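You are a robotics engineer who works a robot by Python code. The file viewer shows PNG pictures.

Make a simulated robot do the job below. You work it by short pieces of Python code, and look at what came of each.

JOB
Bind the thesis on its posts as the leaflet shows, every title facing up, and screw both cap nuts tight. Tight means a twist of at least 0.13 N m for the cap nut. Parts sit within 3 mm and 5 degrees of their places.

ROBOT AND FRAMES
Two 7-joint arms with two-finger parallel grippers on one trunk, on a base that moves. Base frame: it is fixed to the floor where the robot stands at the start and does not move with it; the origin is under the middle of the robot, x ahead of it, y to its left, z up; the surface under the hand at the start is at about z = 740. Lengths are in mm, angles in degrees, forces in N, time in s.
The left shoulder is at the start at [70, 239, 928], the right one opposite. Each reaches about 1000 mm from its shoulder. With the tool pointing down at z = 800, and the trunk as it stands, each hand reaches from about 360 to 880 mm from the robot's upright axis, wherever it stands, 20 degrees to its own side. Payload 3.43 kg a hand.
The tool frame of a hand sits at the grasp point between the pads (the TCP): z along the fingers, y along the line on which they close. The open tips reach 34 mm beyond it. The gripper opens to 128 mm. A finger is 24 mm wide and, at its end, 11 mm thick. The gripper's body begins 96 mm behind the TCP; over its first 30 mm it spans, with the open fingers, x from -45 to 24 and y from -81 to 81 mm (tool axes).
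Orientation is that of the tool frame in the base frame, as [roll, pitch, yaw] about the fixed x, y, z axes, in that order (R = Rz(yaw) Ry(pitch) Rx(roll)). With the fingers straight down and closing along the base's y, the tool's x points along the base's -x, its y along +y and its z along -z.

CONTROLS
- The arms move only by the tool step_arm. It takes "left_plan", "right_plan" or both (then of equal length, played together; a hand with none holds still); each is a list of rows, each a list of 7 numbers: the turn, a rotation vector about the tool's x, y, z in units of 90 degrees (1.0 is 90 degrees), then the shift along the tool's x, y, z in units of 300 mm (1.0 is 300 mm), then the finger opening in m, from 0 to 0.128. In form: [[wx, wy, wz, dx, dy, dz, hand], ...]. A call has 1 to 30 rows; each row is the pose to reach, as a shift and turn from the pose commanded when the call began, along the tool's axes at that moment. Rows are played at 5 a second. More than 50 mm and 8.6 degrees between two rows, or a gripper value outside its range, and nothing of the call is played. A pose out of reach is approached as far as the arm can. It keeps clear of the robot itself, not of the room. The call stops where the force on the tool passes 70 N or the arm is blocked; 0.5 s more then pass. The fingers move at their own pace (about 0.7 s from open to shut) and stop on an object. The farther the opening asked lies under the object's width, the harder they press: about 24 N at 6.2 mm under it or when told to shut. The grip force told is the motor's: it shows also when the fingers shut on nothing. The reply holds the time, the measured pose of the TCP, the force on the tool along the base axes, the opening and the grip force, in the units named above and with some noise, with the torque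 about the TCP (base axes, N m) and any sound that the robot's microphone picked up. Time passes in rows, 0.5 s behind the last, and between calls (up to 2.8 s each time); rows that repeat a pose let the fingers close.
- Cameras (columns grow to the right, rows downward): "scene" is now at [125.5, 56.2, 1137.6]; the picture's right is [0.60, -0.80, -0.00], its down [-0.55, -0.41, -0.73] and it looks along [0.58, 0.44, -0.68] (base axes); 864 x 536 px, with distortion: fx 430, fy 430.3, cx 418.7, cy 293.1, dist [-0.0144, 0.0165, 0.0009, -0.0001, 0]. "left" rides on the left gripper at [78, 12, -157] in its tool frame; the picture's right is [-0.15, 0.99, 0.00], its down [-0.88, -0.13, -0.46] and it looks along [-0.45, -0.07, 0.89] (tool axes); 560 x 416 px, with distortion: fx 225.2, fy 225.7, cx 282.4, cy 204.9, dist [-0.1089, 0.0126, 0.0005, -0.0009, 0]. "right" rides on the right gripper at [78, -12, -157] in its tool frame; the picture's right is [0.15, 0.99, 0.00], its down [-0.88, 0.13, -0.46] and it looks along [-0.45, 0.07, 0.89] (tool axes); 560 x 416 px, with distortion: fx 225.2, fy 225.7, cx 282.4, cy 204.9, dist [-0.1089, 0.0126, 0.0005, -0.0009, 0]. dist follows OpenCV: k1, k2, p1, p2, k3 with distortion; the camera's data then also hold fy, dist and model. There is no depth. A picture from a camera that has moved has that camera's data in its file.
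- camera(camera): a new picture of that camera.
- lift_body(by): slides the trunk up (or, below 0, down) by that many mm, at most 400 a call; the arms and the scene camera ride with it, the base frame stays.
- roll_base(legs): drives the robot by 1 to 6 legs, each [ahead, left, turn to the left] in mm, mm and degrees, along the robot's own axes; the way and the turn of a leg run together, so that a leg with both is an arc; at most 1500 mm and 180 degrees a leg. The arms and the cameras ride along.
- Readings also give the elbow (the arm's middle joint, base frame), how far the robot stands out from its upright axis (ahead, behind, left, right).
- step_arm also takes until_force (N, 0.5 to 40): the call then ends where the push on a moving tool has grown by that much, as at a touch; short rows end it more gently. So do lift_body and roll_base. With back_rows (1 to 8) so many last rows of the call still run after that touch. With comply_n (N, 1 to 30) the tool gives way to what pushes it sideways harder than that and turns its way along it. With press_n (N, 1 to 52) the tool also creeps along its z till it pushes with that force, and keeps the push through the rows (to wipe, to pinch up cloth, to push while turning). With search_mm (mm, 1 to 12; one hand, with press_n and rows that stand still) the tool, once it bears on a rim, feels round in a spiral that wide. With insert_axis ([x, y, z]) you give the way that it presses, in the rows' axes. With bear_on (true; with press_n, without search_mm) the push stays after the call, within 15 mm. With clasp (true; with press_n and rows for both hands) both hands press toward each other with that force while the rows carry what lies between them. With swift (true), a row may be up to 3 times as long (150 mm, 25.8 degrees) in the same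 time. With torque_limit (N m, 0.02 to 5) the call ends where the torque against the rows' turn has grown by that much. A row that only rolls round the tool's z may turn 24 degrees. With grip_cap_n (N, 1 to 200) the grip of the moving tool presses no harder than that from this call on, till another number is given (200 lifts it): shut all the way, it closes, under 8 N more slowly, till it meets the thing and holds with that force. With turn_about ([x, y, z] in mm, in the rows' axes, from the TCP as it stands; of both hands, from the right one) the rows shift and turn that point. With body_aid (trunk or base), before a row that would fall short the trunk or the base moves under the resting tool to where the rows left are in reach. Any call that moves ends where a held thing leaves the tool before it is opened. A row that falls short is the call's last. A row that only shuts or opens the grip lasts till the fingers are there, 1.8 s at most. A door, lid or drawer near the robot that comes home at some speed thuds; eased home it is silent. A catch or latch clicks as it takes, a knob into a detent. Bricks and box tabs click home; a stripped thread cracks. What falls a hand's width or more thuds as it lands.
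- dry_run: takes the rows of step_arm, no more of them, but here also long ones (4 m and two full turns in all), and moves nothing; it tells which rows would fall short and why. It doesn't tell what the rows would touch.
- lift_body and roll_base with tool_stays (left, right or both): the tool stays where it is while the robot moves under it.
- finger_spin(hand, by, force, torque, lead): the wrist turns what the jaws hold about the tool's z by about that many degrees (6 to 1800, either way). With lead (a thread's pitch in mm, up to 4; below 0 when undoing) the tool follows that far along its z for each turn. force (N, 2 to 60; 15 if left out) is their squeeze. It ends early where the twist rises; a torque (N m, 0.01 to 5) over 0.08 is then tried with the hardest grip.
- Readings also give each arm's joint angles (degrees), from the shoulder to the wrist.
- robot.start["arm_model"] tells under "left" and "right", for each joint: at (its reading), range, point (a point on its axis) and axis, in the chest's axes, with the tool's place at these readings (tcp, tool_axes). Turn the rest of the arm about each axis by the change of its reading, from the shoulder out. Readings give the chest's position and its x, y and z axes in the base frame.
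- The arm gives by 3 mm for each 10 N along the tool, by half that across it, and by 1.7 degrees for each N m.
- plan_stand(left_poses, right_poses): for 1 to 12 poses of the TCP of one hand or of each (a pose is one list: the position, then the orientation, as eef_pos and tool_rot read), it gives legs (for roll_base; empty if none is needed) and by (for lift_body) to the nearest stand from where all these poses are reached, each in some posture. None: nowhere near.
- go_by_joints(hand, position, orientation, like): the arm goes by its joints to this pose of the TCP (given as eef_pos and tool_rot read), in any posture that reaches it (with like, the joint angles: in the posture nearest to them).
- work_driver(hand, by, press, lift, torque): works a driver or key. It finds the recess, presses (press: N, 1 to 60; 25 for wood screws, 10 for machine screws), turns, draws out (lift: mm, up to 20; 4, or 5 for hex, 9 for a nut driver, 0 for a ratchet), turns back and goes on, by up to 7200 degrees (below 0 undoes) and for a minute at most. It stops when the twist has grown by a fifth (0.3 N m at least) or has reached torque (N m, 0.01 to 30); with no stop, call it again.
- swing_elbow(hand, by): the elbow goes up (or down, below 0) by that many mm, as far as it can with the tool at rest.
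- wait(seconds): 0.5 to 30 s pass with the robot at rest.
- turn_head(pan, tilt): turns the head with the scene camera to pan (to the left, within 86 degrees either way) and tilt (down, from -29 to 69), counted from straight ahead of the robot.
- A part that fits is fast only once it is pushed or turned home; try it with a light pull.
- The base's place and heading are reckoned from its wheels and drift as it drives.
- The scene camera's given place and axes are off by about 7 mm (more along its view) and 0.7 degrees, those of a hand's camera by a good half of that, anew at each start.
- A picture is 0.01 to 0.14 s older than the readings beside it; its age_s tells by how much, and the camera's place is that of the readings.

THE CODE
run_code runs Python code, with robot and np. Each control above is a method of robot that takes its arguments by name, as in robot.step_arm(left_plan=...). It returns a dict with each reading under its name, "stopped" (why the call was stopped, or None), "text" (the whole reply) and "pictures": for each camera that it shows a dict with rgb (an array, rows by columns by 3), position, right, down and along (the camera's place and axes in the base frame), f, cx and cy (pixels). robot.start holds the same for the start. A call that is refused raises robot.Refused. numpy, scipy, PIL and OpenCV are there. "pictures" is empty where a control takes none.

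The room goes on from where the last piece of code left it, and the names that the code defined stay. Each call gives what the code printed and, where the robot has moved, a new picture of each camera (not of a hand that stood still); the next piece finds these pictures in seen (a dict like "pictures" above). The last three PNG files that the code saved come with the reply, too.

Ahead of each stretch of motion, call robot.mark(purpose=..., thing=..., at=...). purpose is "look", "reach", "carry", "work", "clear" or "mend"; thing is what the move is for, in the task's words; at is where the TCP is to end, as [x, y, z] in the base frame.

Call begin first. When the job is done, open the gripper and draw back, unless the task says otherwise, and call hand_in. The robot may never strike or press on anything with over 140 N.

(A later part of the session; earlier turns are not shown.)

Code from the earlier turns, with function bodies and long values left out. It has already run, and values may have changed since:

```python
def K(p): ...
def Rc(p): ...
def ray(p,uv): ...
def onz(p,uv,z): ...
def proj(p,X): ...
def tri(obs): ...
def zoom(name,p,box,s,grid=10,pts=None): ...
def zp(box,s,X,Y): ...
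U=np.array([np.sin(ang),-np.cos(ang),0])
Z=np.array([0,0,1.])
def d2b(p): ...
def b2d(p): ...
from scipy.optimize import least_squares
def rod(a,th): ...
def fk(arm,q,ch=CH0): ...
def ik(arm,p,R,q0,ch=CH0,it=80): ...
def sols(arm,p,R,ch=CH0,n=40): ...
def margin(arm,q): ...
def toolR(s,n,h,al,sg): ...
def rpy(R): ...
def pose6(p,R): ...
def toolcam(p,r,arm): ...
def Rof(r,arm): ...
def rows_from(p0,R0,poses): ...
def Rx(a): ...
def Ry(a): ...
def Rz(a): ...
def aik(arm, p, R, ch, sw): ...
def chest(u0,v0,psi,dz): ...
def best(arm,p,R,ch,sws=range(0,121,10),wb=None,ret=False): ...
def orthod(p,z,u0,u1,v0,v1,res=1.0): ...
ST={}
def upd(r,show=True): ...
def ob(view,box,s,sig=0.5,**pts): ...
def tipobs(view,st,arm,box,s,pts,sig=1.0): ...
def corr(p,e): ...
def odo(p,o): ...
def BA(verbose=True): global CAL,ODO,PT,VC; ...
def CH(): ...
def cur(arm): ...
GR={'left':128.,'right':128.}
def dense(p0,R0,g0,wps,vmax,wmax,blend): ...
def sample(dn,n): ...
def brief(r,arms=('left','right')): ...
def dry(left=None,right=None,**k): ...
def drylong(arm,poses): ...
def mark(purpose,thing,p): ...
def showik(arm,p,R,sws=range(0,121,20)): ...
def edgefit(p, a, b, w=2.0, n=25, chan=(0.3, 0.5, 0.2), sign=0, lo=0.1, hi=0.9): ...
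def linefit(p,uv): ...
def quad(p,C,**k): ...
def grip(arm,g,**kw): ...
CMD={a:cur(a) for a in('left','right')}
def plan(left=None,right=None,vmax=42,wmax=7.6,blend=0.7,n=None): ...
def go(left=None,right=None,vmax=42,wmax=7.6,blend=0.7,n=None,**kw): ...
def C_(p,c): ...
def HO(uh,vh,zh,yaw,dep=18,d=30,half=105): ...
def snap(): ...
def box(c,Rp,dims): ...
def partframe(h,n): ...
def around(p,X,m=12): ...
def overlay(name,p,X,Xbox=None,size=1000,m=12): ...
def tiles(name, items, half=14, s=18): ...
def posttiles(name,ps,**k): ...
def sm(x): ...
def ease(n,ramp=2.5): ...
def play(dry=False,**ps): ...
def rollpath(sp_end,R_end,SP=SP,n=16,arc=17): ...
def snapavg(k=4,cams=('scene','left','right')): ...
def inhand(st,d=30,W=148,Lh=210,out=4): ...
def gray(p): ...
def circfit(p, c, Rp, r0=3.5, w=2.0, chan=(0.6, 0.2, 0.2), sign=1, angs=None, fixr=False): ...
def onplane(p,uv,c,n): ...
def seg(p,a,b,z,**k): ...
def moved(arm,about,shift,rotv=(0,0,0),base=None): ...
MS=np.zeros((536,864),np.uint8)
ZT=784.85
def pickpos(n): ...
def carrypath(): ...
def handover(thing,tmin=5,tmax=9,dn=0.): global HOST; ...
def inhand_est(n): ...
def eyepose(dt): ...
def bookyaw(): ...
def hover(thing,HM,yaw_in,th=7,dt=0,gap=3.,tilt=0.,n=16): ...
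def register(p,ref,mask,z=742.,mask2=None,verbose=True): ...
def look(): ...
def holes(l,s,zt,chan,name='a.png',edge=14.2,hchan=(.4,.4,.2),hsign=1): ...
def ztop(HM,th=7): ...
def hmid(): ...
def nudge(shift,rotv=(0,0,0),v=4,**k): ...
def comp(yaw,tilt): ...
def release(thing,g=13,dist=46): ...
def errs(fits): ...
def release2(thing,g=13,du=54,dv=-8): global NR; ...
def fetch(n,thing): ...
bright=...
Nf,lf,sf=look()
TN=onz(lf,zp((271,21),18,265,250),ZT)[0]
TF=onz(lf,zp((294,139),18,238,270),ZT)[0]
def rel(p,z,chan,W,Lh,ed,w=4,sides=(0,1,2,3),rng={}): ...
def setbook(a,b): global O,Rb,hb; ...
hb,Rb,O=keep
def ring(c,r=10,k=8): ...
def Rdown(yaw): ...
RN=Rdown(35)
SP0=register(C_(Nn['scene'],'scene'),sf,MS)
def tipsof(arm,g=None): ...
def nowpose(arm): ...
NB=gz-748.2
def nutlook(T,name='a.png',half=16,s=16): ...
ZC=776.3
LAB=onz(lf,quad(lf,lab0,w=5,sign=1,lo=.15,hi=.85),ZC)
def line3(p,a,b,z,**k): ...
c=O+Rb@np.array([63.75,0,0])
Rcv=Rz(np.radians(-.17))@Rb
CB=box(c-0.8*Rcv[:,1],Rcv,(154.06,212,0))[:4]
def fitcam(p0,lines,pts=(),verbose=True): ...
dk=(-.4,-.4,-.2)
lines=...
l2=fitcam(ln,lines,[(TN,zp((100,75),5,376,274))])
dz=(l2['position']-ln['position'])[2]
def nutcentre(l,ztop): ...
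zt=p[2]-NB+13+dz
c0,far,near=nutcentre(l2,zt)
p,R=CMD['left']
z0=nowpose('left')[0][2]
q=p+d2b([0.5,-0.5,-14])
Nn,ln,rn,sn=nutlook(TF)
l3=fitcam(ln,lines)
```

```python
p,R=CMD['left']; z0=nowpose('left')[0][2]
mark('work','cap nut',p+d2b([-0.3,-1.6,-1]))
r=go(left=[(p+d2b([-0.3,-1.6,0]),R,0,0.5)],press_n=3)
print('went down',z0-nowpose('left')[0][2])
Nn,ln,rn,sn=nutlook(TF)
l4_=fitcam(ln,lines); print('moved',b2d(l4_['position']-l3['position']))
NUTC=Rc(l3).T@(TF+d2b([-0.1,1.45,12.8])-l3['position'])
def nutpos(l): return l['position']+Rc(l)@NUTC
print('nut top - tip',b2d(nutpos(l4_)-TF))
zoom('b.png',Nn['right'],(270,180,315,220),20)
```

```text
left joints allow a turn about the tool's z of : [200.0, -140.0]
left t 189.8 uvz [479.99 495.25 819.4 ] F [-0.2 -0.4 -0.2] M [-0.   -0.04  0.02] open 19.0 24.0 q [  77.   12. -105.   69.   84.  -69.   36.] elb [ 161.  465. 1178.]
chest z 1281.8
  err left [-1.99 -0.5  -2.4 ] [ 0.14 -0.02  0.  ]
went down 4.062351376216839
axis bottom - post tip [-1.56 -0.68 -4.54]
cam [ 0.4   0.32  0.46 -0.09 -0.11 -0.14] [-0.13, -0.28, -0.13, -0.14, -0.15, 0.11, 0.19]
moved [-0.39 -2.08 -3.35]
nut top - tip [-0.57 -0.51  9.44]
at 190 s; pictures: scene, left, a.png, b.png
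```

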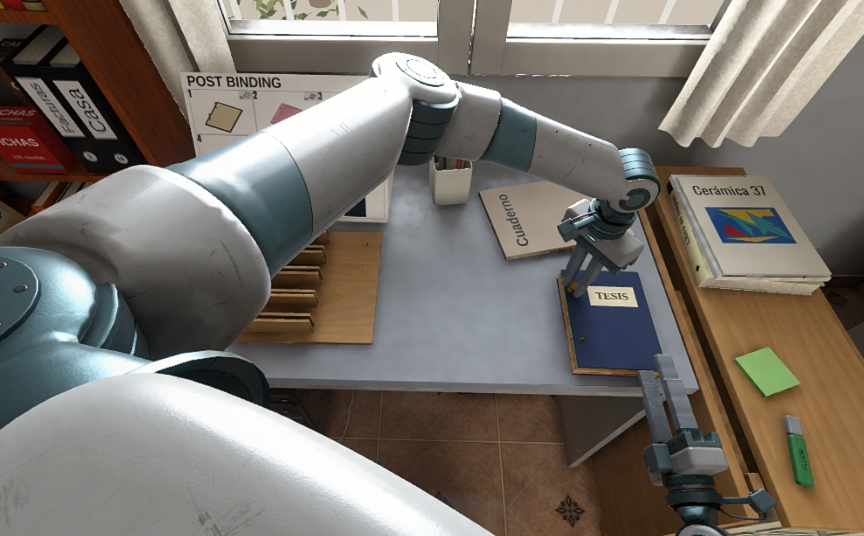

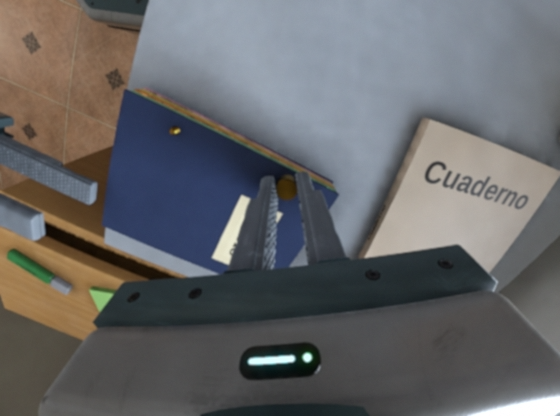

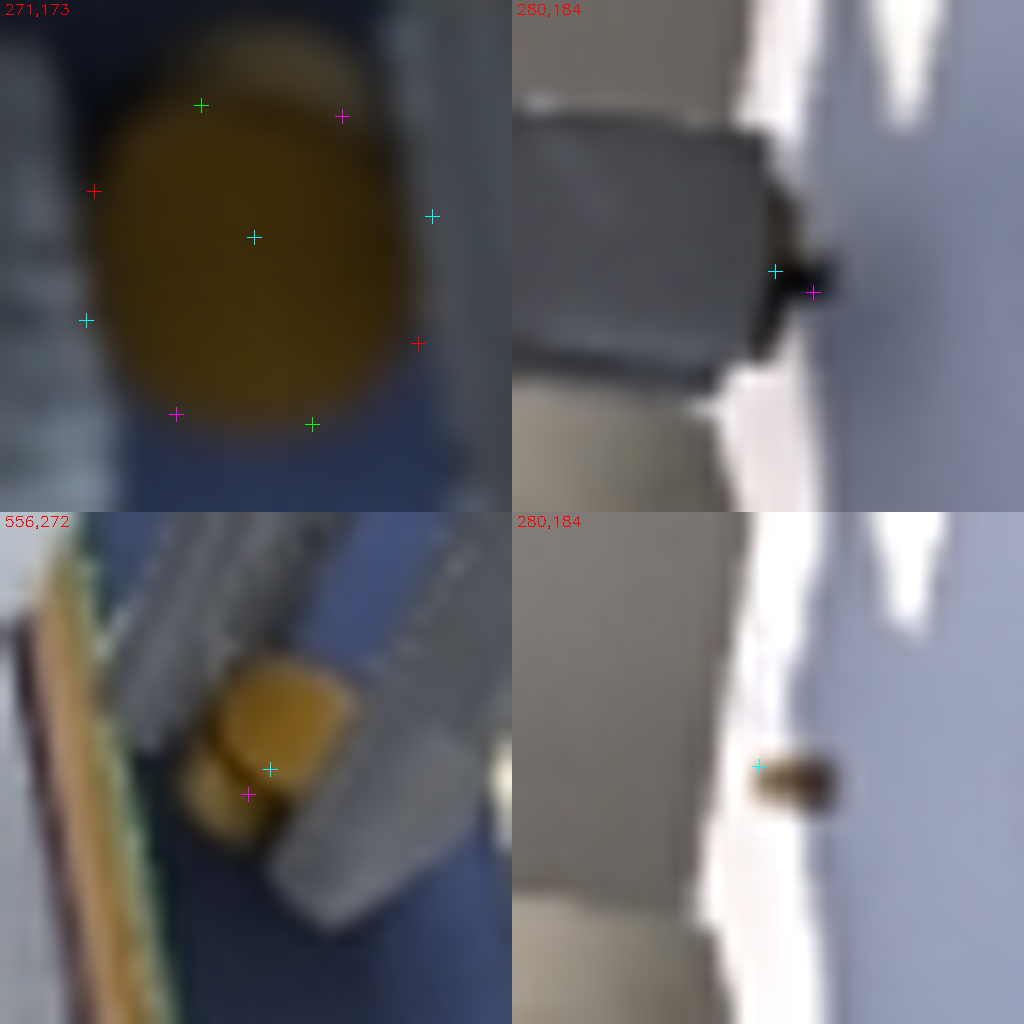

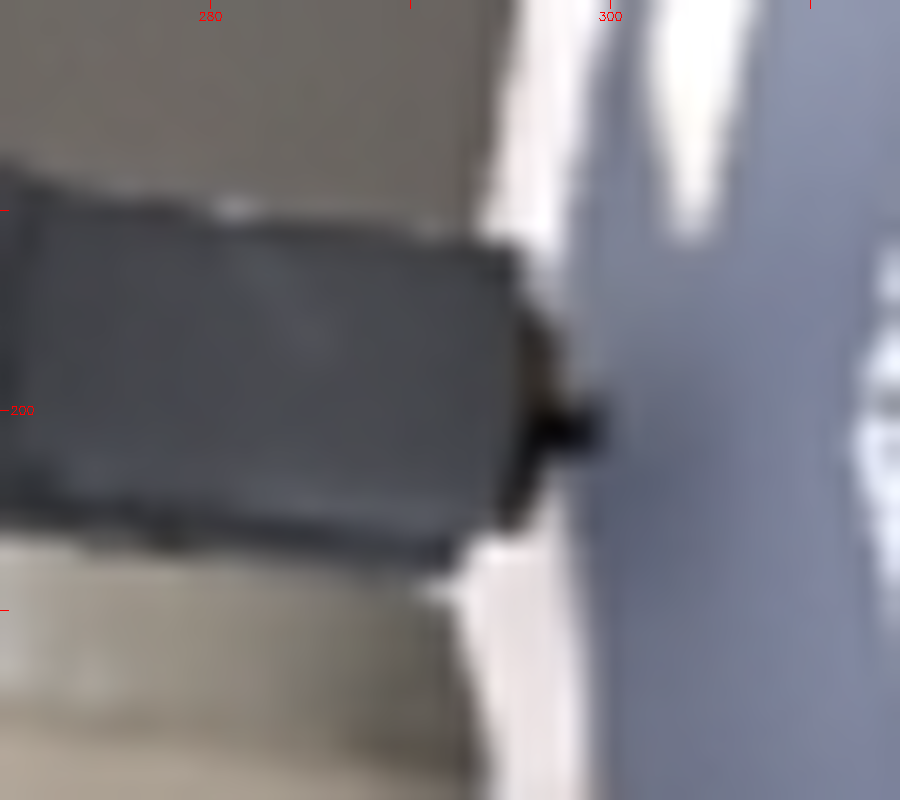

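```python
def roll(deg,g,step=20,dz=0.,**kw):
    n=int(np.ceil(abs(deg)/step+1)); e=ease(n,1.0)
    rows=[[0,0,float(deg*t/90),0,0,float(dz*t/300),g/1000] for t in e]
    r=upd(robot.step_arm(left_plan=rows,**kw),False); GR['left']=g; brief(r,['left']); CMD['left']=cur('left'); return r
mark('work','cap nut',cur('left')[0]-4*Z)
z0=nowpose('left')[0][2]
r=roll(180,0,step=16,press_n=3,torque_limit=0.12)
print('went down',z0-nowpose('left')[0][2])
Nn=snapavg(3); zoom('b.png',Nn['right'],(270,180,315,220),20)
```

```text
left joints allow a turn about the tool's z of : [20.0, -320.0]
left t 193.0 uvz [482.19 496.5  818.  ] F [-1.1  1.8  2.8] M [ 0.02 -0.05  0.03] open 19.0 23.5 q [  76.   12. -103.   68.   83.  -70. -144.] elb [ 163.  460. 1173.]
chest z 1281.8
went down 1.5568336780195295
at 193 s; pictures: scene, left, b.png
```

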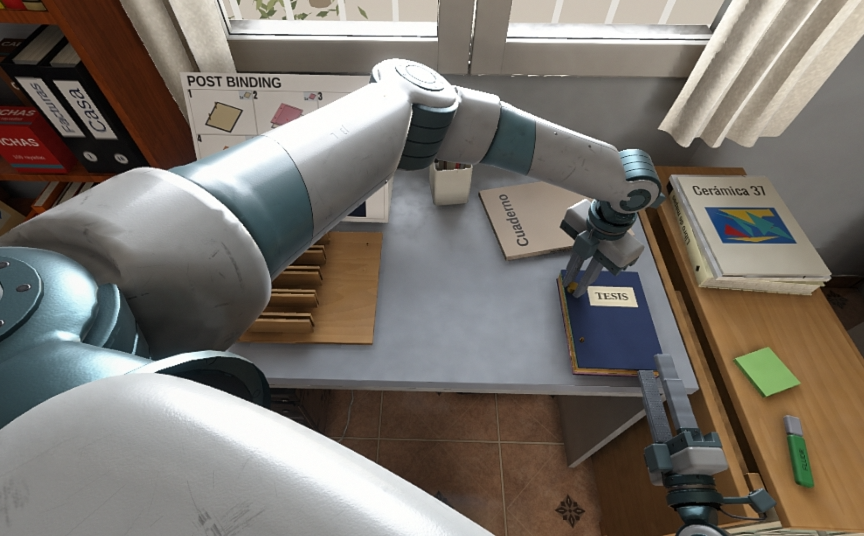

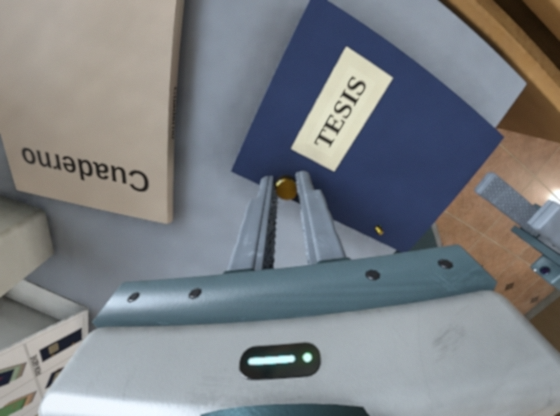

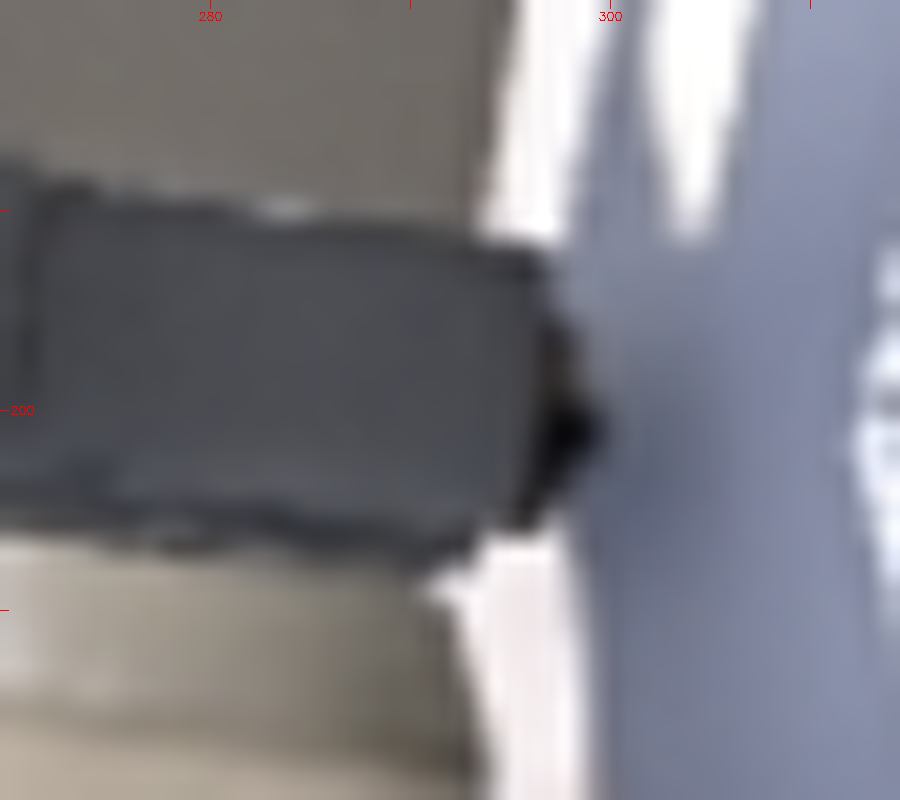

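```python
mark('work','cap nut',cur('left')[0]-3*Z)
z0=nowpose('left')[0][2]
r=upd(robot.finger_spin(hand='left',by=1440,force=15,torque=0.19,lead=0.8),False); brief(r,['left']); CMD['left']=cur('left'); GR['left']=ST['left_opening']
print(r['text'][-600:])
print('went down',z0-nowpose('left')[0][2])
Nn=snapavg(3); zoom('b.png',Nn['right'],(270,180,315,220),20)
```

```text
STOPPED: the twist at the wrist rose to the torque asked for
left_mean force : [-0.33, -0.15, -0.13]
right_mean force : [-0.21, 0.07, -0.07]
fingers rolled : 1273.0
strokes : 10
left t 255.6 uvz [481.87 494.83 812.7 ] F [ 0.4 -0.   0.4] M [-0.01  0.    0.02] open 31.1 0.2 q [  49.    5.  -48.   68.   38. -100.   -5.] elb [ 163.  380. 1015.]
chest z 1281.8
ght_mean force: [-0.21, 0.07, -0.07]
right_moment: [-0.01, -0.01, 0.0]
right_opening: 52.3
right_finger_force: 0.0
right_joint angles: [19.7, 44.5, -73.5, 101.2, -91.2, -37.3, 41.2]
right_elbow: [413.8, -608.2, 975.6]
trunk travel left (down, up): [-761.0, 179.0]
robot x, y, heading: [62.9, -188.9, 19.4]
stands out: [740.0, 299.0, 340.0, 599.0]
chest position: [68.5, -185.3, 1281.8]
chest axes: [[0.9428, 0.3333, -0.0036], [-0.3333, 0.9428, 0.0011], [0.0037, 0.0002, 1.0]]
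head pan, tilt: [33.0, 56.0]
fingers rolled: 1273.0
strokes: 10
stopped: the twist at the wrist rose to the torque asked for
went down 2.2771270832132586
at 256 s; pictures: scene, left, b.png
```

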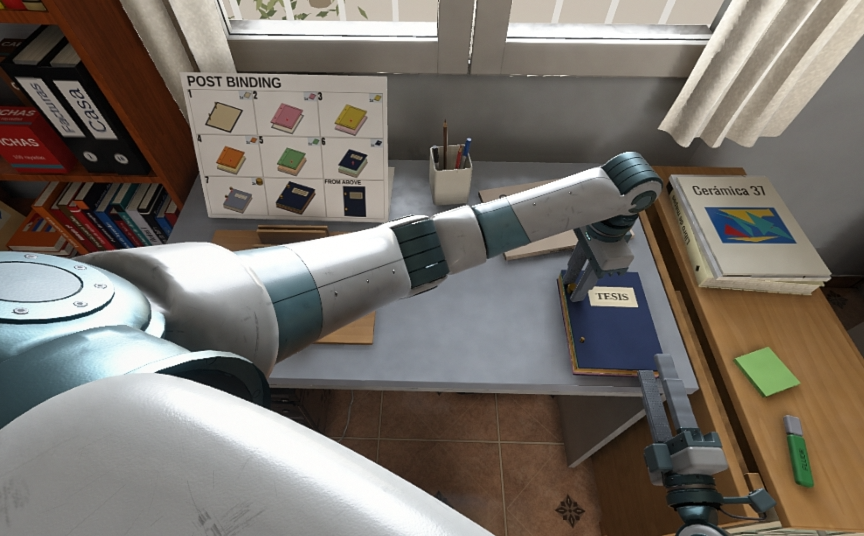

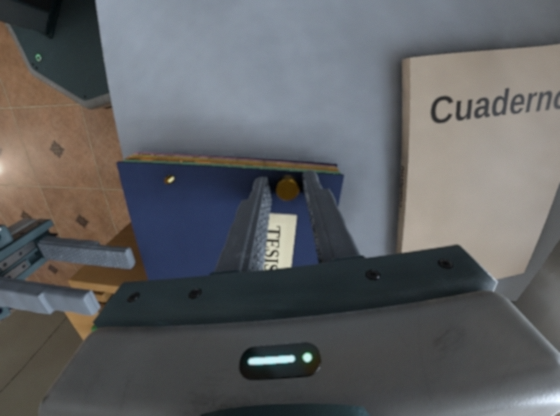

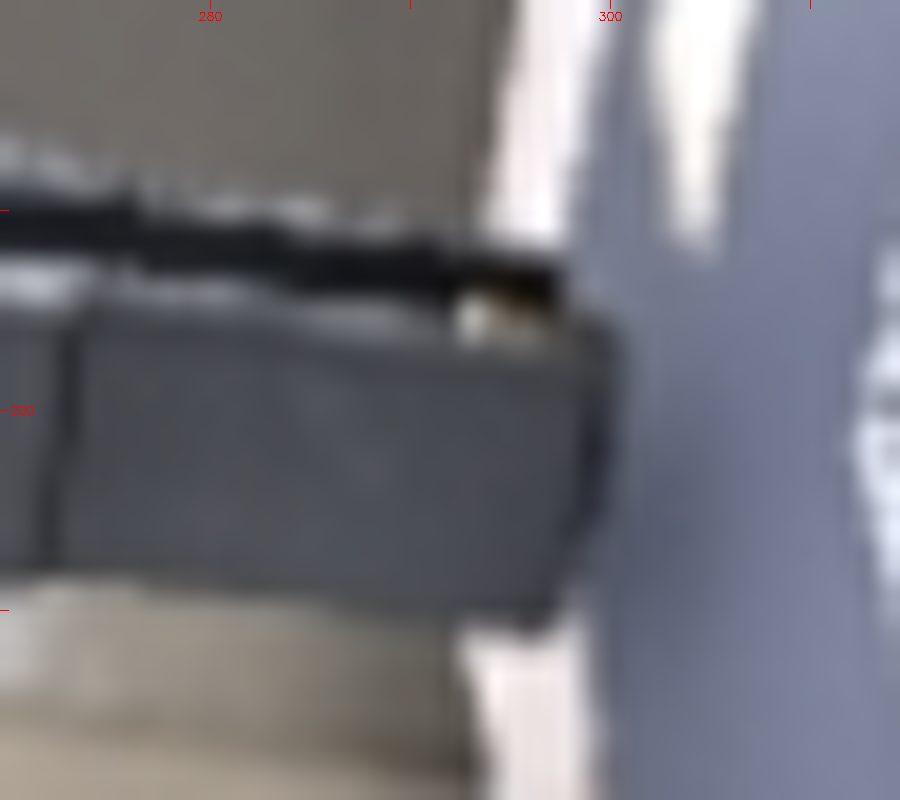

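```python
p,R=CMD['left']; n2=d2b([-258.2,514.6,761.2]); pn=np.r_[n2[:2],785]
Lw=[(p+36*Z,R,34,14),(p+62*Z-80*U,R,38),(pn+70*Z+60*U,RN,40,45),(pn+30*Z,RN,40,24)]
pls,ps=plan(left=Lw,blend=.5); t=robot.dry_run(**pls)['text']; print(len(ps['left']),t)
showik('left',pn,RN,(30,45,60))
if 'every row' in t:
    mark('reach','cap nut',pn)
    r=go(left=Lw,blend=.5)
    Nn=snapavg(3); ln=C_(Nn['left'],'left'); RP1=C_(Nn['right'],'right'); SP1=register(C_(Nn['scene'],'scene'),sf,MS)
    def tipsof(arm):
        p,R=nowpose(arm); g=ST[arm+'_opening']/2+1.0
        return [p+R@np.array([x,y,33.5]) for x in(11,-11) for y in(-g,g)]
    zoom('a.png',bright(Nn['left'],1.4),(245,140,335,215),12,pts=proj(ln,ring(n2)+tipsof('left')))
    zoom('b.png',Nn['right'],(270,180,330,255),14,pts=proj(RP1,[TN,TF]))
    zoom('c.png',bright(Nn['scene'],1.4),(546,260,680,385),8,pts=proj(SP1,np.r_[[TN,TF],CB]))
```

```text
24 every row is in reach
  30 [-6. 31. 45.] 95 [  29. -111.  -60.] [-151.  111.  120.] [-214.  192.  928.]
  45 [-14.  39.  38.] 95 [  41. -104.  -50.] [-139.  104.  130.] [-268.  181.  965.]
  60 [-22.  47.  32.] 95 [ 51. -95. -41.] [-129.   95.  139.] [-315.  181. 1011.]
left joints allow a turn about the tool's z of : [150.0, -190.0]
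left t 261.6 uvz [-257.01  515.    814.6 ] F [ 0.5  0.4 -0.4] M [ 0.01 -0.02  0.02] open 41.1 0.0 q [ 11.  97. -60.  98.  91. -40. -20.] elb [-359.  318. 1308.]
chest z 1280.7
  err left [ 1.19  0.4  -0.4 ] [-0.16 -0.48 -0.1 ]
reg 48 [ 0.27 -0.06  0.42 -0.03  0.02 -0.03] 0.04
at 262 s; pictures: scene, left, a.png, b.png, c.png
```

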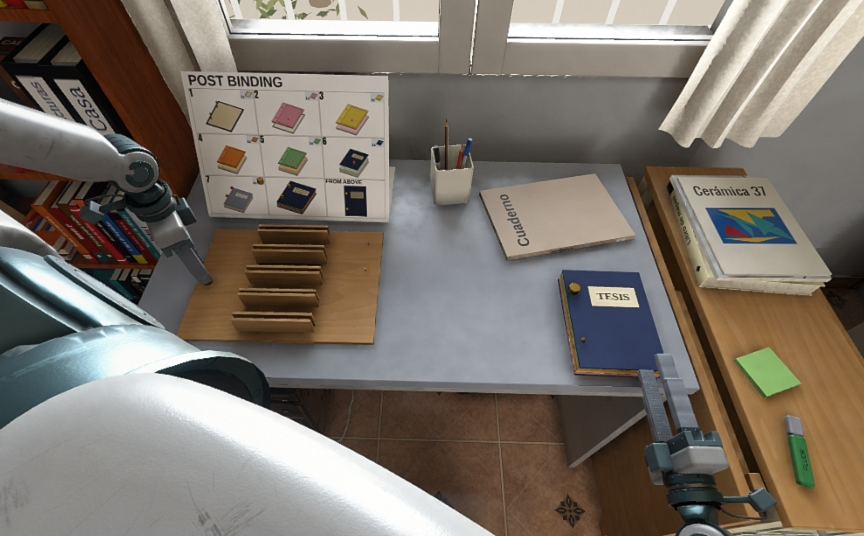

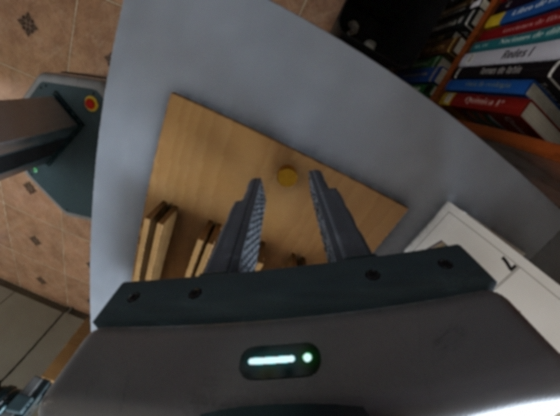

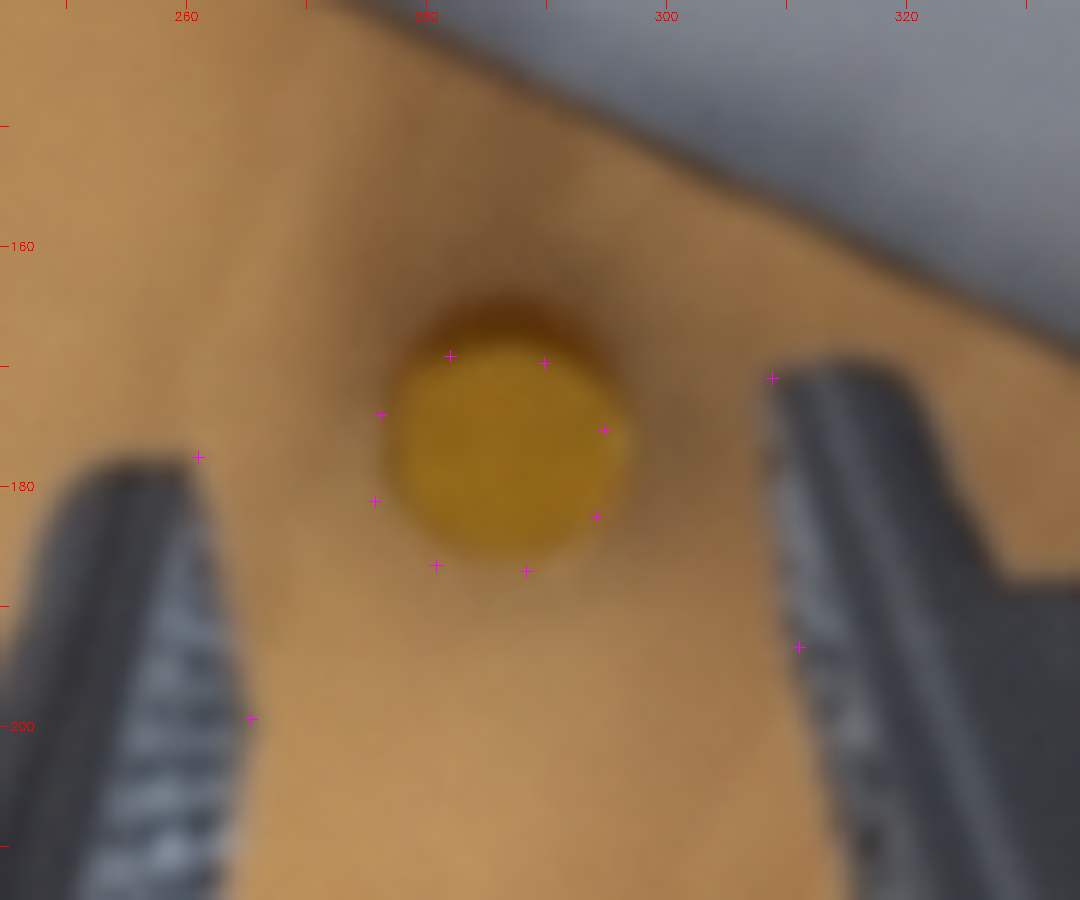

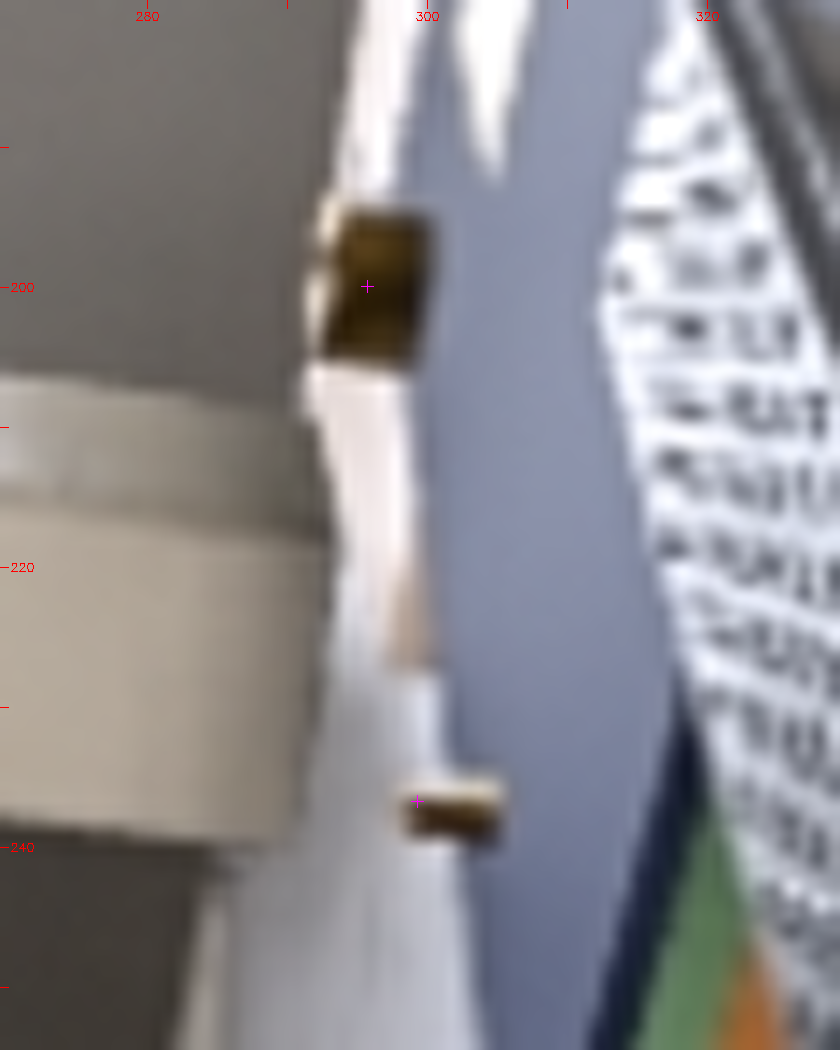

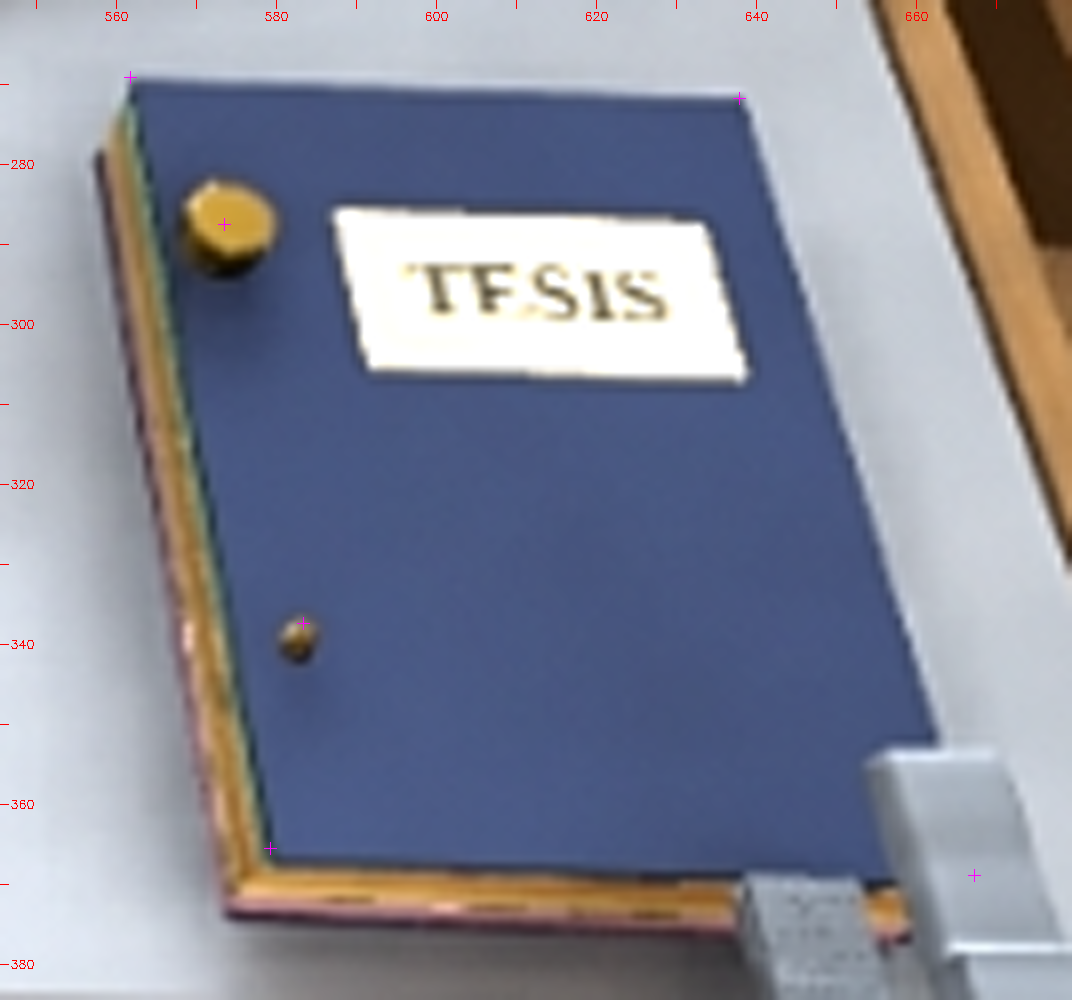

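```python
n2m=onz(ln,zp((245,140),12,509,453),761.2)[0]; print(b2d(n2m))
p,R=nowpose('left'); off=p-CMD['left'][0]; print(b2d(off))
pn=np.r_[n2m[:2],786.0]-25*np.r_[R[:2,2],0]
r=go(left=[(pn-off*np.array([.8,.8,.8]),RN,40,8)],until_force=6)
Nn=snapavg(2,('left',)); ln=C_(Nn['left'],'left'); p,R=nowpose('left'); c_=p+R[:,2]*(p[2]-761.2); print(b2d(p))
zoom('a.png',bright(Nn['left'],1.4),(245,140,335,215),12,pts=proj(ln,ring(c_)+tipsof('left')))
# how far the book moved while the first nut was tightened
q0=onz(SP0,quad(SP0,LAB,w=2.5,sign=1),ZC); q1=onz(SP1,quad(SP1,LAB,w=2.5,sign=1),ZC); print(b2d(q1-q0))
```

```text
[-259.95  515.6   761.2 ]
[-1.36  0.71  0.34]
left joints allow a turn about the tool's z of : [150.0, -190.0]
left t 263.7 uvz [-258.67  515.46  784.3 ] F [ 0.2 -0.1 -0.2] M [-0.02 -0.   -0.01] open 41.1 0.0 q [ 10.  94. -60.  95.  90. -40. -20.] elb [-358.  321. 1284.]
chest z 1280.7
  err left [ 0.34  0.39 -1.43] [-0.16 -0.48 -0.1 ]
[-259.01  515.56  784.66]
[[ 0.24 -0.84  0.  ]
 [ 0.13 -0.73  0.  ]
 [ 0.63 -0.46  0.  ]
 [ 0.37 -0.51  0.  ]]
at 264 s; pictures: scene, left, a.png
```

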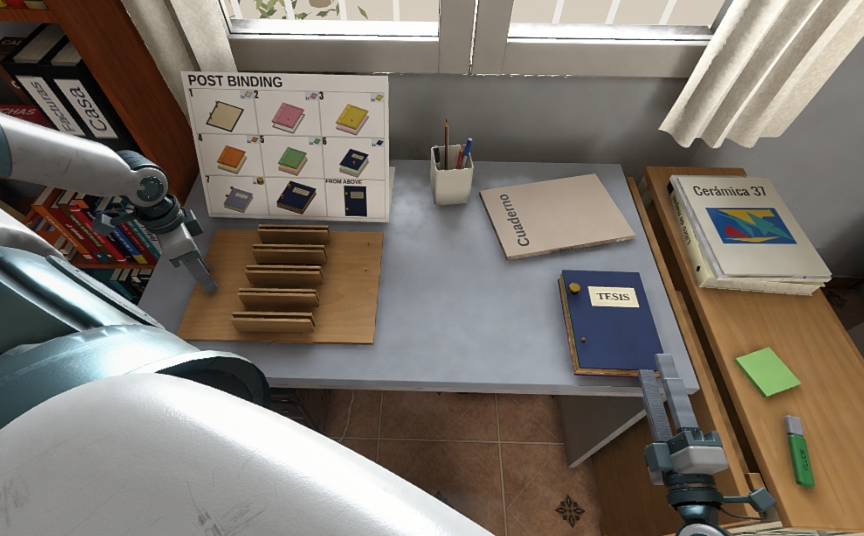

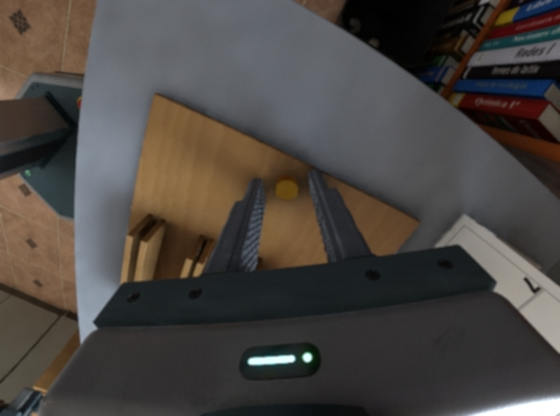

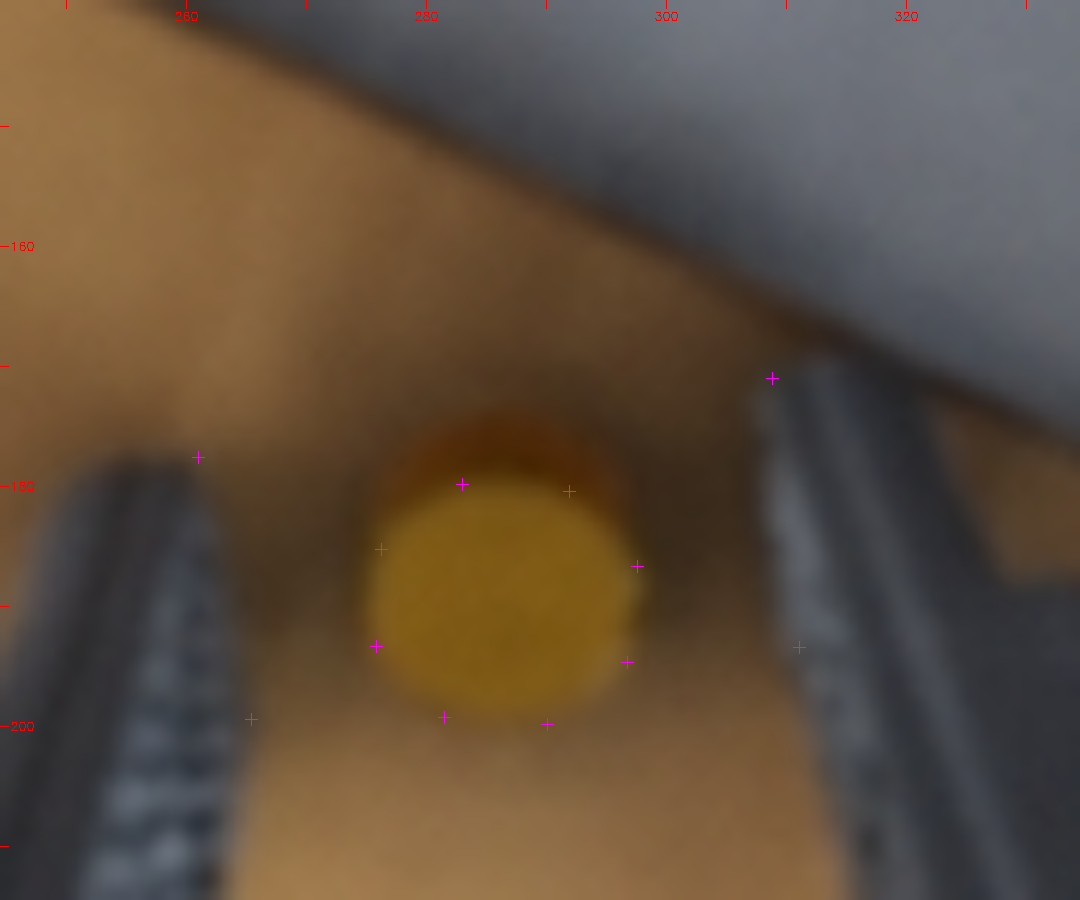

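```python
r=grip('left',0); gz=ST['left_eef_pos'][2]; NB=gz-748.2+0.7; print(NB)
if 15<ST['left_opening']<22:
    p,R=CMD['left']; tgt=np.r_[TN[:2],ZT+NB+6]+d2b([0.5,-1.2,0])
    Lw=[(p+35*Z,RN,0,14),(p+68*Z+60*U,RN,0),(tgt+18*Z-25*U,RN,0,45),(tgt,RN,0,12)]
    pls,ps=plan(left=Lw,blend=.5); t=robot.dry_run(**pls)['text']; print(len(ps['left']),t)
    if 'every row' in t:
        mark('carry','cap nut',tgt)
        r=go(left=Lw,blend=.5)
        RP0=RP1
        Nn,ln,rn,sn=nutlook(TN)
        zoom('b.png',bright(Nn['left'],1.5),(200,130,440,280),5,pts=proj(ln,np.r_[CB,LAB,[TF+4.5*Z]]))
```

```text
left_mean force : [0.57, -0.16, 0.4]
right_mean force : [0.5, -0.22, -0.12]
left joints allow a turn about the tool's z of : [150.0, -190.0]
left t 264.3 uvz [-258.87  515.55  784.1 ] F [-0.3 -0.3  0.4] M [-0.    0.02  0.02] open 19.0 24.1 q [ 10.  94. -60.  95.  90. -40. -21.] elb [-357.  322. 1281.]
right t 264.3 uvz [574.98 291.25 815.5 ] F [ 0.2 -0.5  0.6] M [ 0.01 -0.    0.  ] open 52.3 0.0 q [ 20.  44. -73. 101. -91. -37.  41.] elb [ 705. -216.  973.]
chest z 1280.7
36.59999999999998
25 every row is in reach
left joints allow a turn about the tool's z of : [220.0, -150.0]
left t 270.6 uvz [480.23 384.19 827.7 ] F [ 0.5 -1.  -0.9] M [-0.   -0.01  0.02] open 19.0 24.1 q [  52.   10.  -66.   87.   50. -100.   42.] elb [ 142.  396. 1024.]
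chest z 1280.9
  err left [-1.46 -1.22  0.25] [ 0.09 -0.3  -0.1 ]
axis bottom - post tip [-1.59 -1.56  7.12]
at 271 s; pictures: scene, left, a.png, b.png
```

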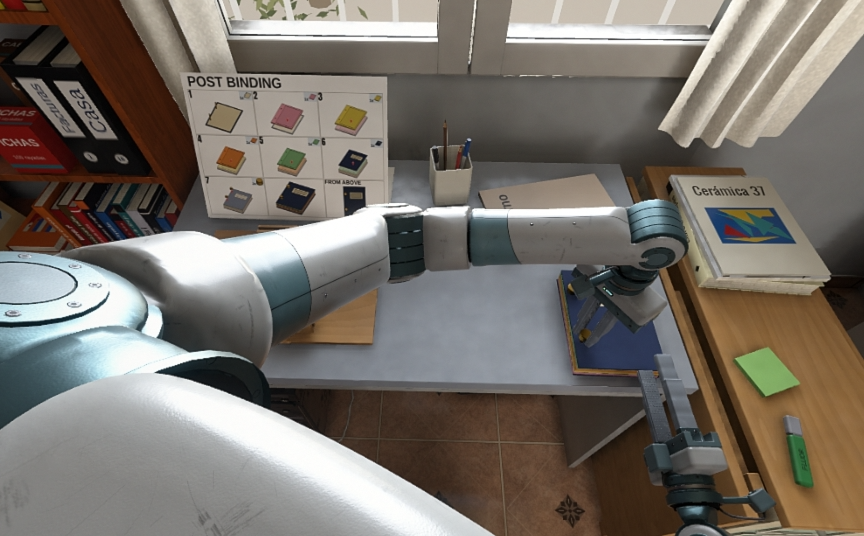

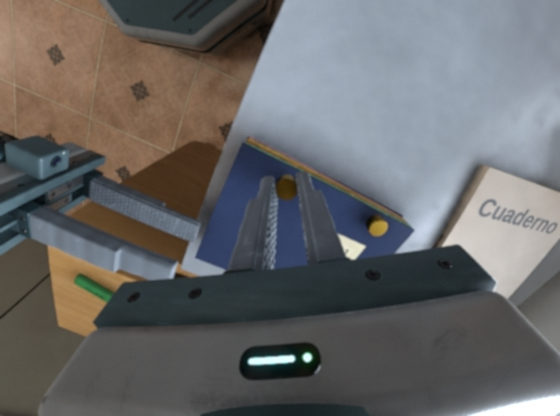

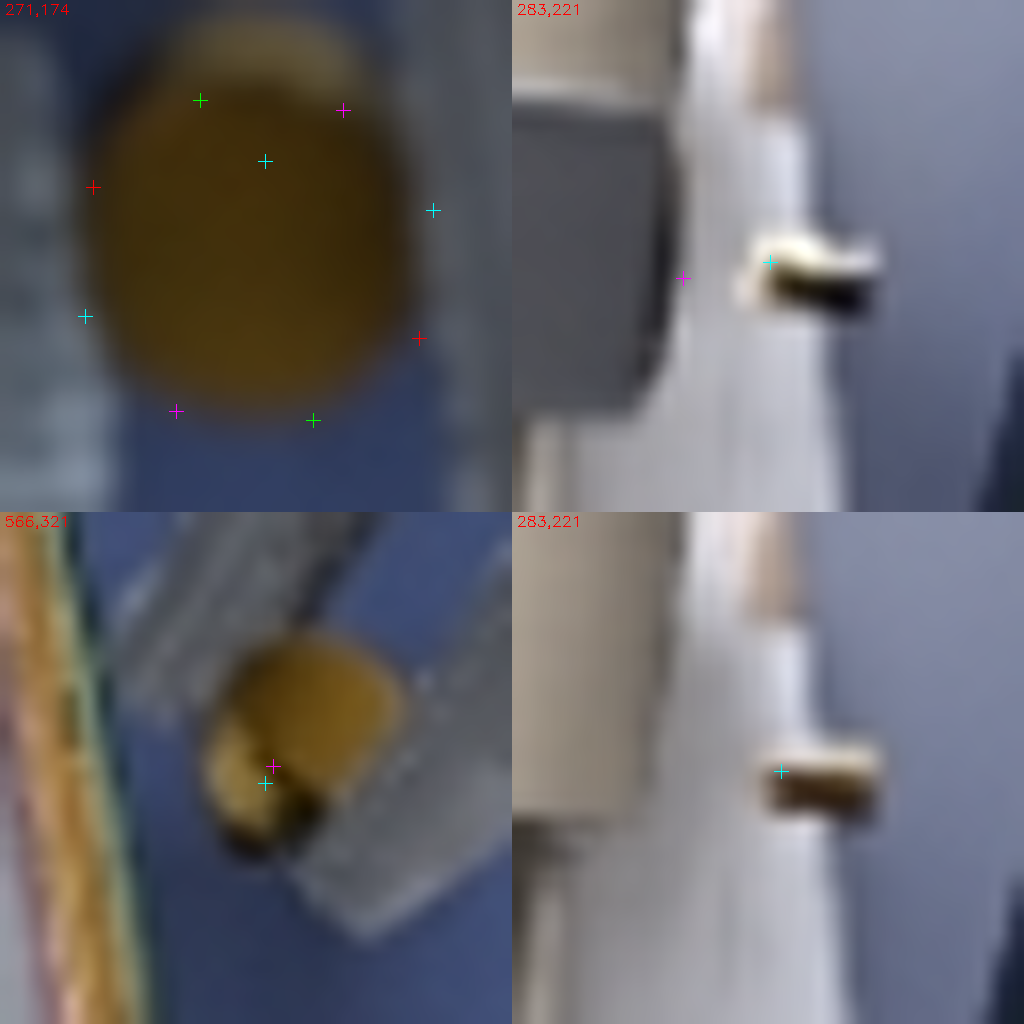

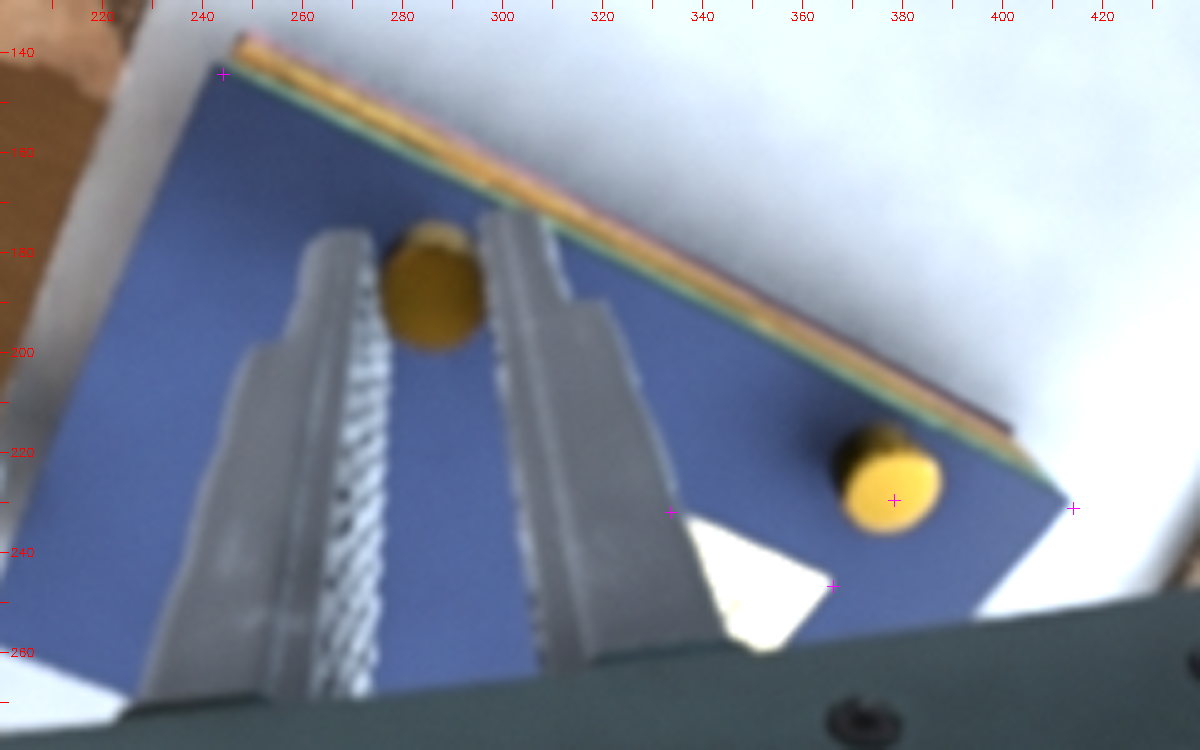

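```python
ta,tb=line3(l4_,CB[2],CB[3],ZC,w=5,chan=(-1,0,0),sign=1,lo=.3,hi=.95); print(b2d(ta-CB[2]),b2d(tb-CB[3]))
lines2=[(LAB[3],LAB[0],dict(sign=1,n=6,lo=.2,hi=.88)),(LAB[0],LAB[1],dict(sign=1,n=4,lo=.05,hi=.17)),(CB[0],CB[1],dict(sign=1,chan=dk,n=4,lo=.03,hi=.18)),
 (CB[1],CB[2],dict(sign=1,chan=dk,n=4,lo=.86,hi=.97)),(CB[3]-4*Z,CB[0]-4*Z,dict(sign=1,chan=(0,-1,0),n=6,lo=.04,hi=.25)),(CB[3]-4*Z,CB[0]-4*Z,dict(sign=1,chan=(0,-1,0),n=5,lo=.42,hi=.9)),(ta,tb,dict(sign=1,chan=(-1,0,0),n=8,lo=.3,hi=.95))]
l5=fitcam(ln,lines2)
X,e=tri([(l5,(286.3,189.9)),(sn,zp((566,321),16,318,712-512))]); print('tri',b2d(X-TN),e)
for z in(19,20,21): print(b2d(onz(l5,(286.3,189.9),ZT+z)[0]-TN))
print('first nut',b2d(onz(l5,zp((200,130),5,893,490),ZC+13)[0]-TF))
```

```text
[-0.03 -2.14  0.  ] [-0.01 -1.27  0.  ]
cam [ 1.93  0.48  0.77 -0.12 -0.23  0.16] [-0.19, -0.18, 0.0, 0.08, 0.2, 0.1, 0.02]
tri [ 0.63  0.39 16.17] [0.2, 0.2]
[-0.74 -0.19 19.  ]
[-1.13 -0.4  20.  ]
[-1.52 -0.61 21.  ]
first nut [-0.96 -0.43  4.45]
at 271 s; pictures: none, as the robot has not moved
```

```python
p,R=CMD['left']; z0=nowpose('left')[0][2]
NUTC=Rc(l5).T@(TN+d2b([-0.4,-0.1,18.5])-l5['position'])
q=p+d2b([0.3,-0.2,-13])
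mark('carry','cap nut',q+3*Z)
r=go(left=[(p+d2b([0.3,-0.2,-3]),R,0,2),(q,R,0,1.2)],until_force=3,blend=.3)
print('went down',z0-nowpose('left')[0][2])
Nn,ln,rn,sn=nutlook(TN)
l6=fitcam(ln,lines2); print('nut top - tip',b2d(nutpos(l6)-TN))
```

```text
STOPPED: stopped in row 12 (left hand): the force on the tool changed by as much as was asked; the commanded pose now lies on the row's line, as far along as the tool got
left joints allow a turn about the tool's z of : [220.0, -160.0]
stopped in row 12 (left hand) : the force on the tool changed by as much as was asked; the commanded pose now lies on the row's line, as far along as the tool got
left t 273.5 uvz [481.2  385.87 815.4 ] F [-1.9 -1.   0.7] M [-0.02  0.01  0.01] open 19.0 24.3 q [ 51.  10. -67.  85.  50. -99.  41.] elb [ 140.  392. 1021.]
chest z 1280.9
  err left [-0.8   0.65  0.95] [ 0.03 -0.22 -0.1 ]
went down 11.661642778100372
axis bottom - post tip [-1.42 -2.17 -4.54]
cam [ 2.31  1.09  1.67 -0.15 -0.16  0.02] [-0.11, -0.19, -0.12, 0.09, 0.12, -0.08, 0.03]
nut top - tip [0.43 0.27 6.36]
at 273 s; pictures: scene, left, a.png
```

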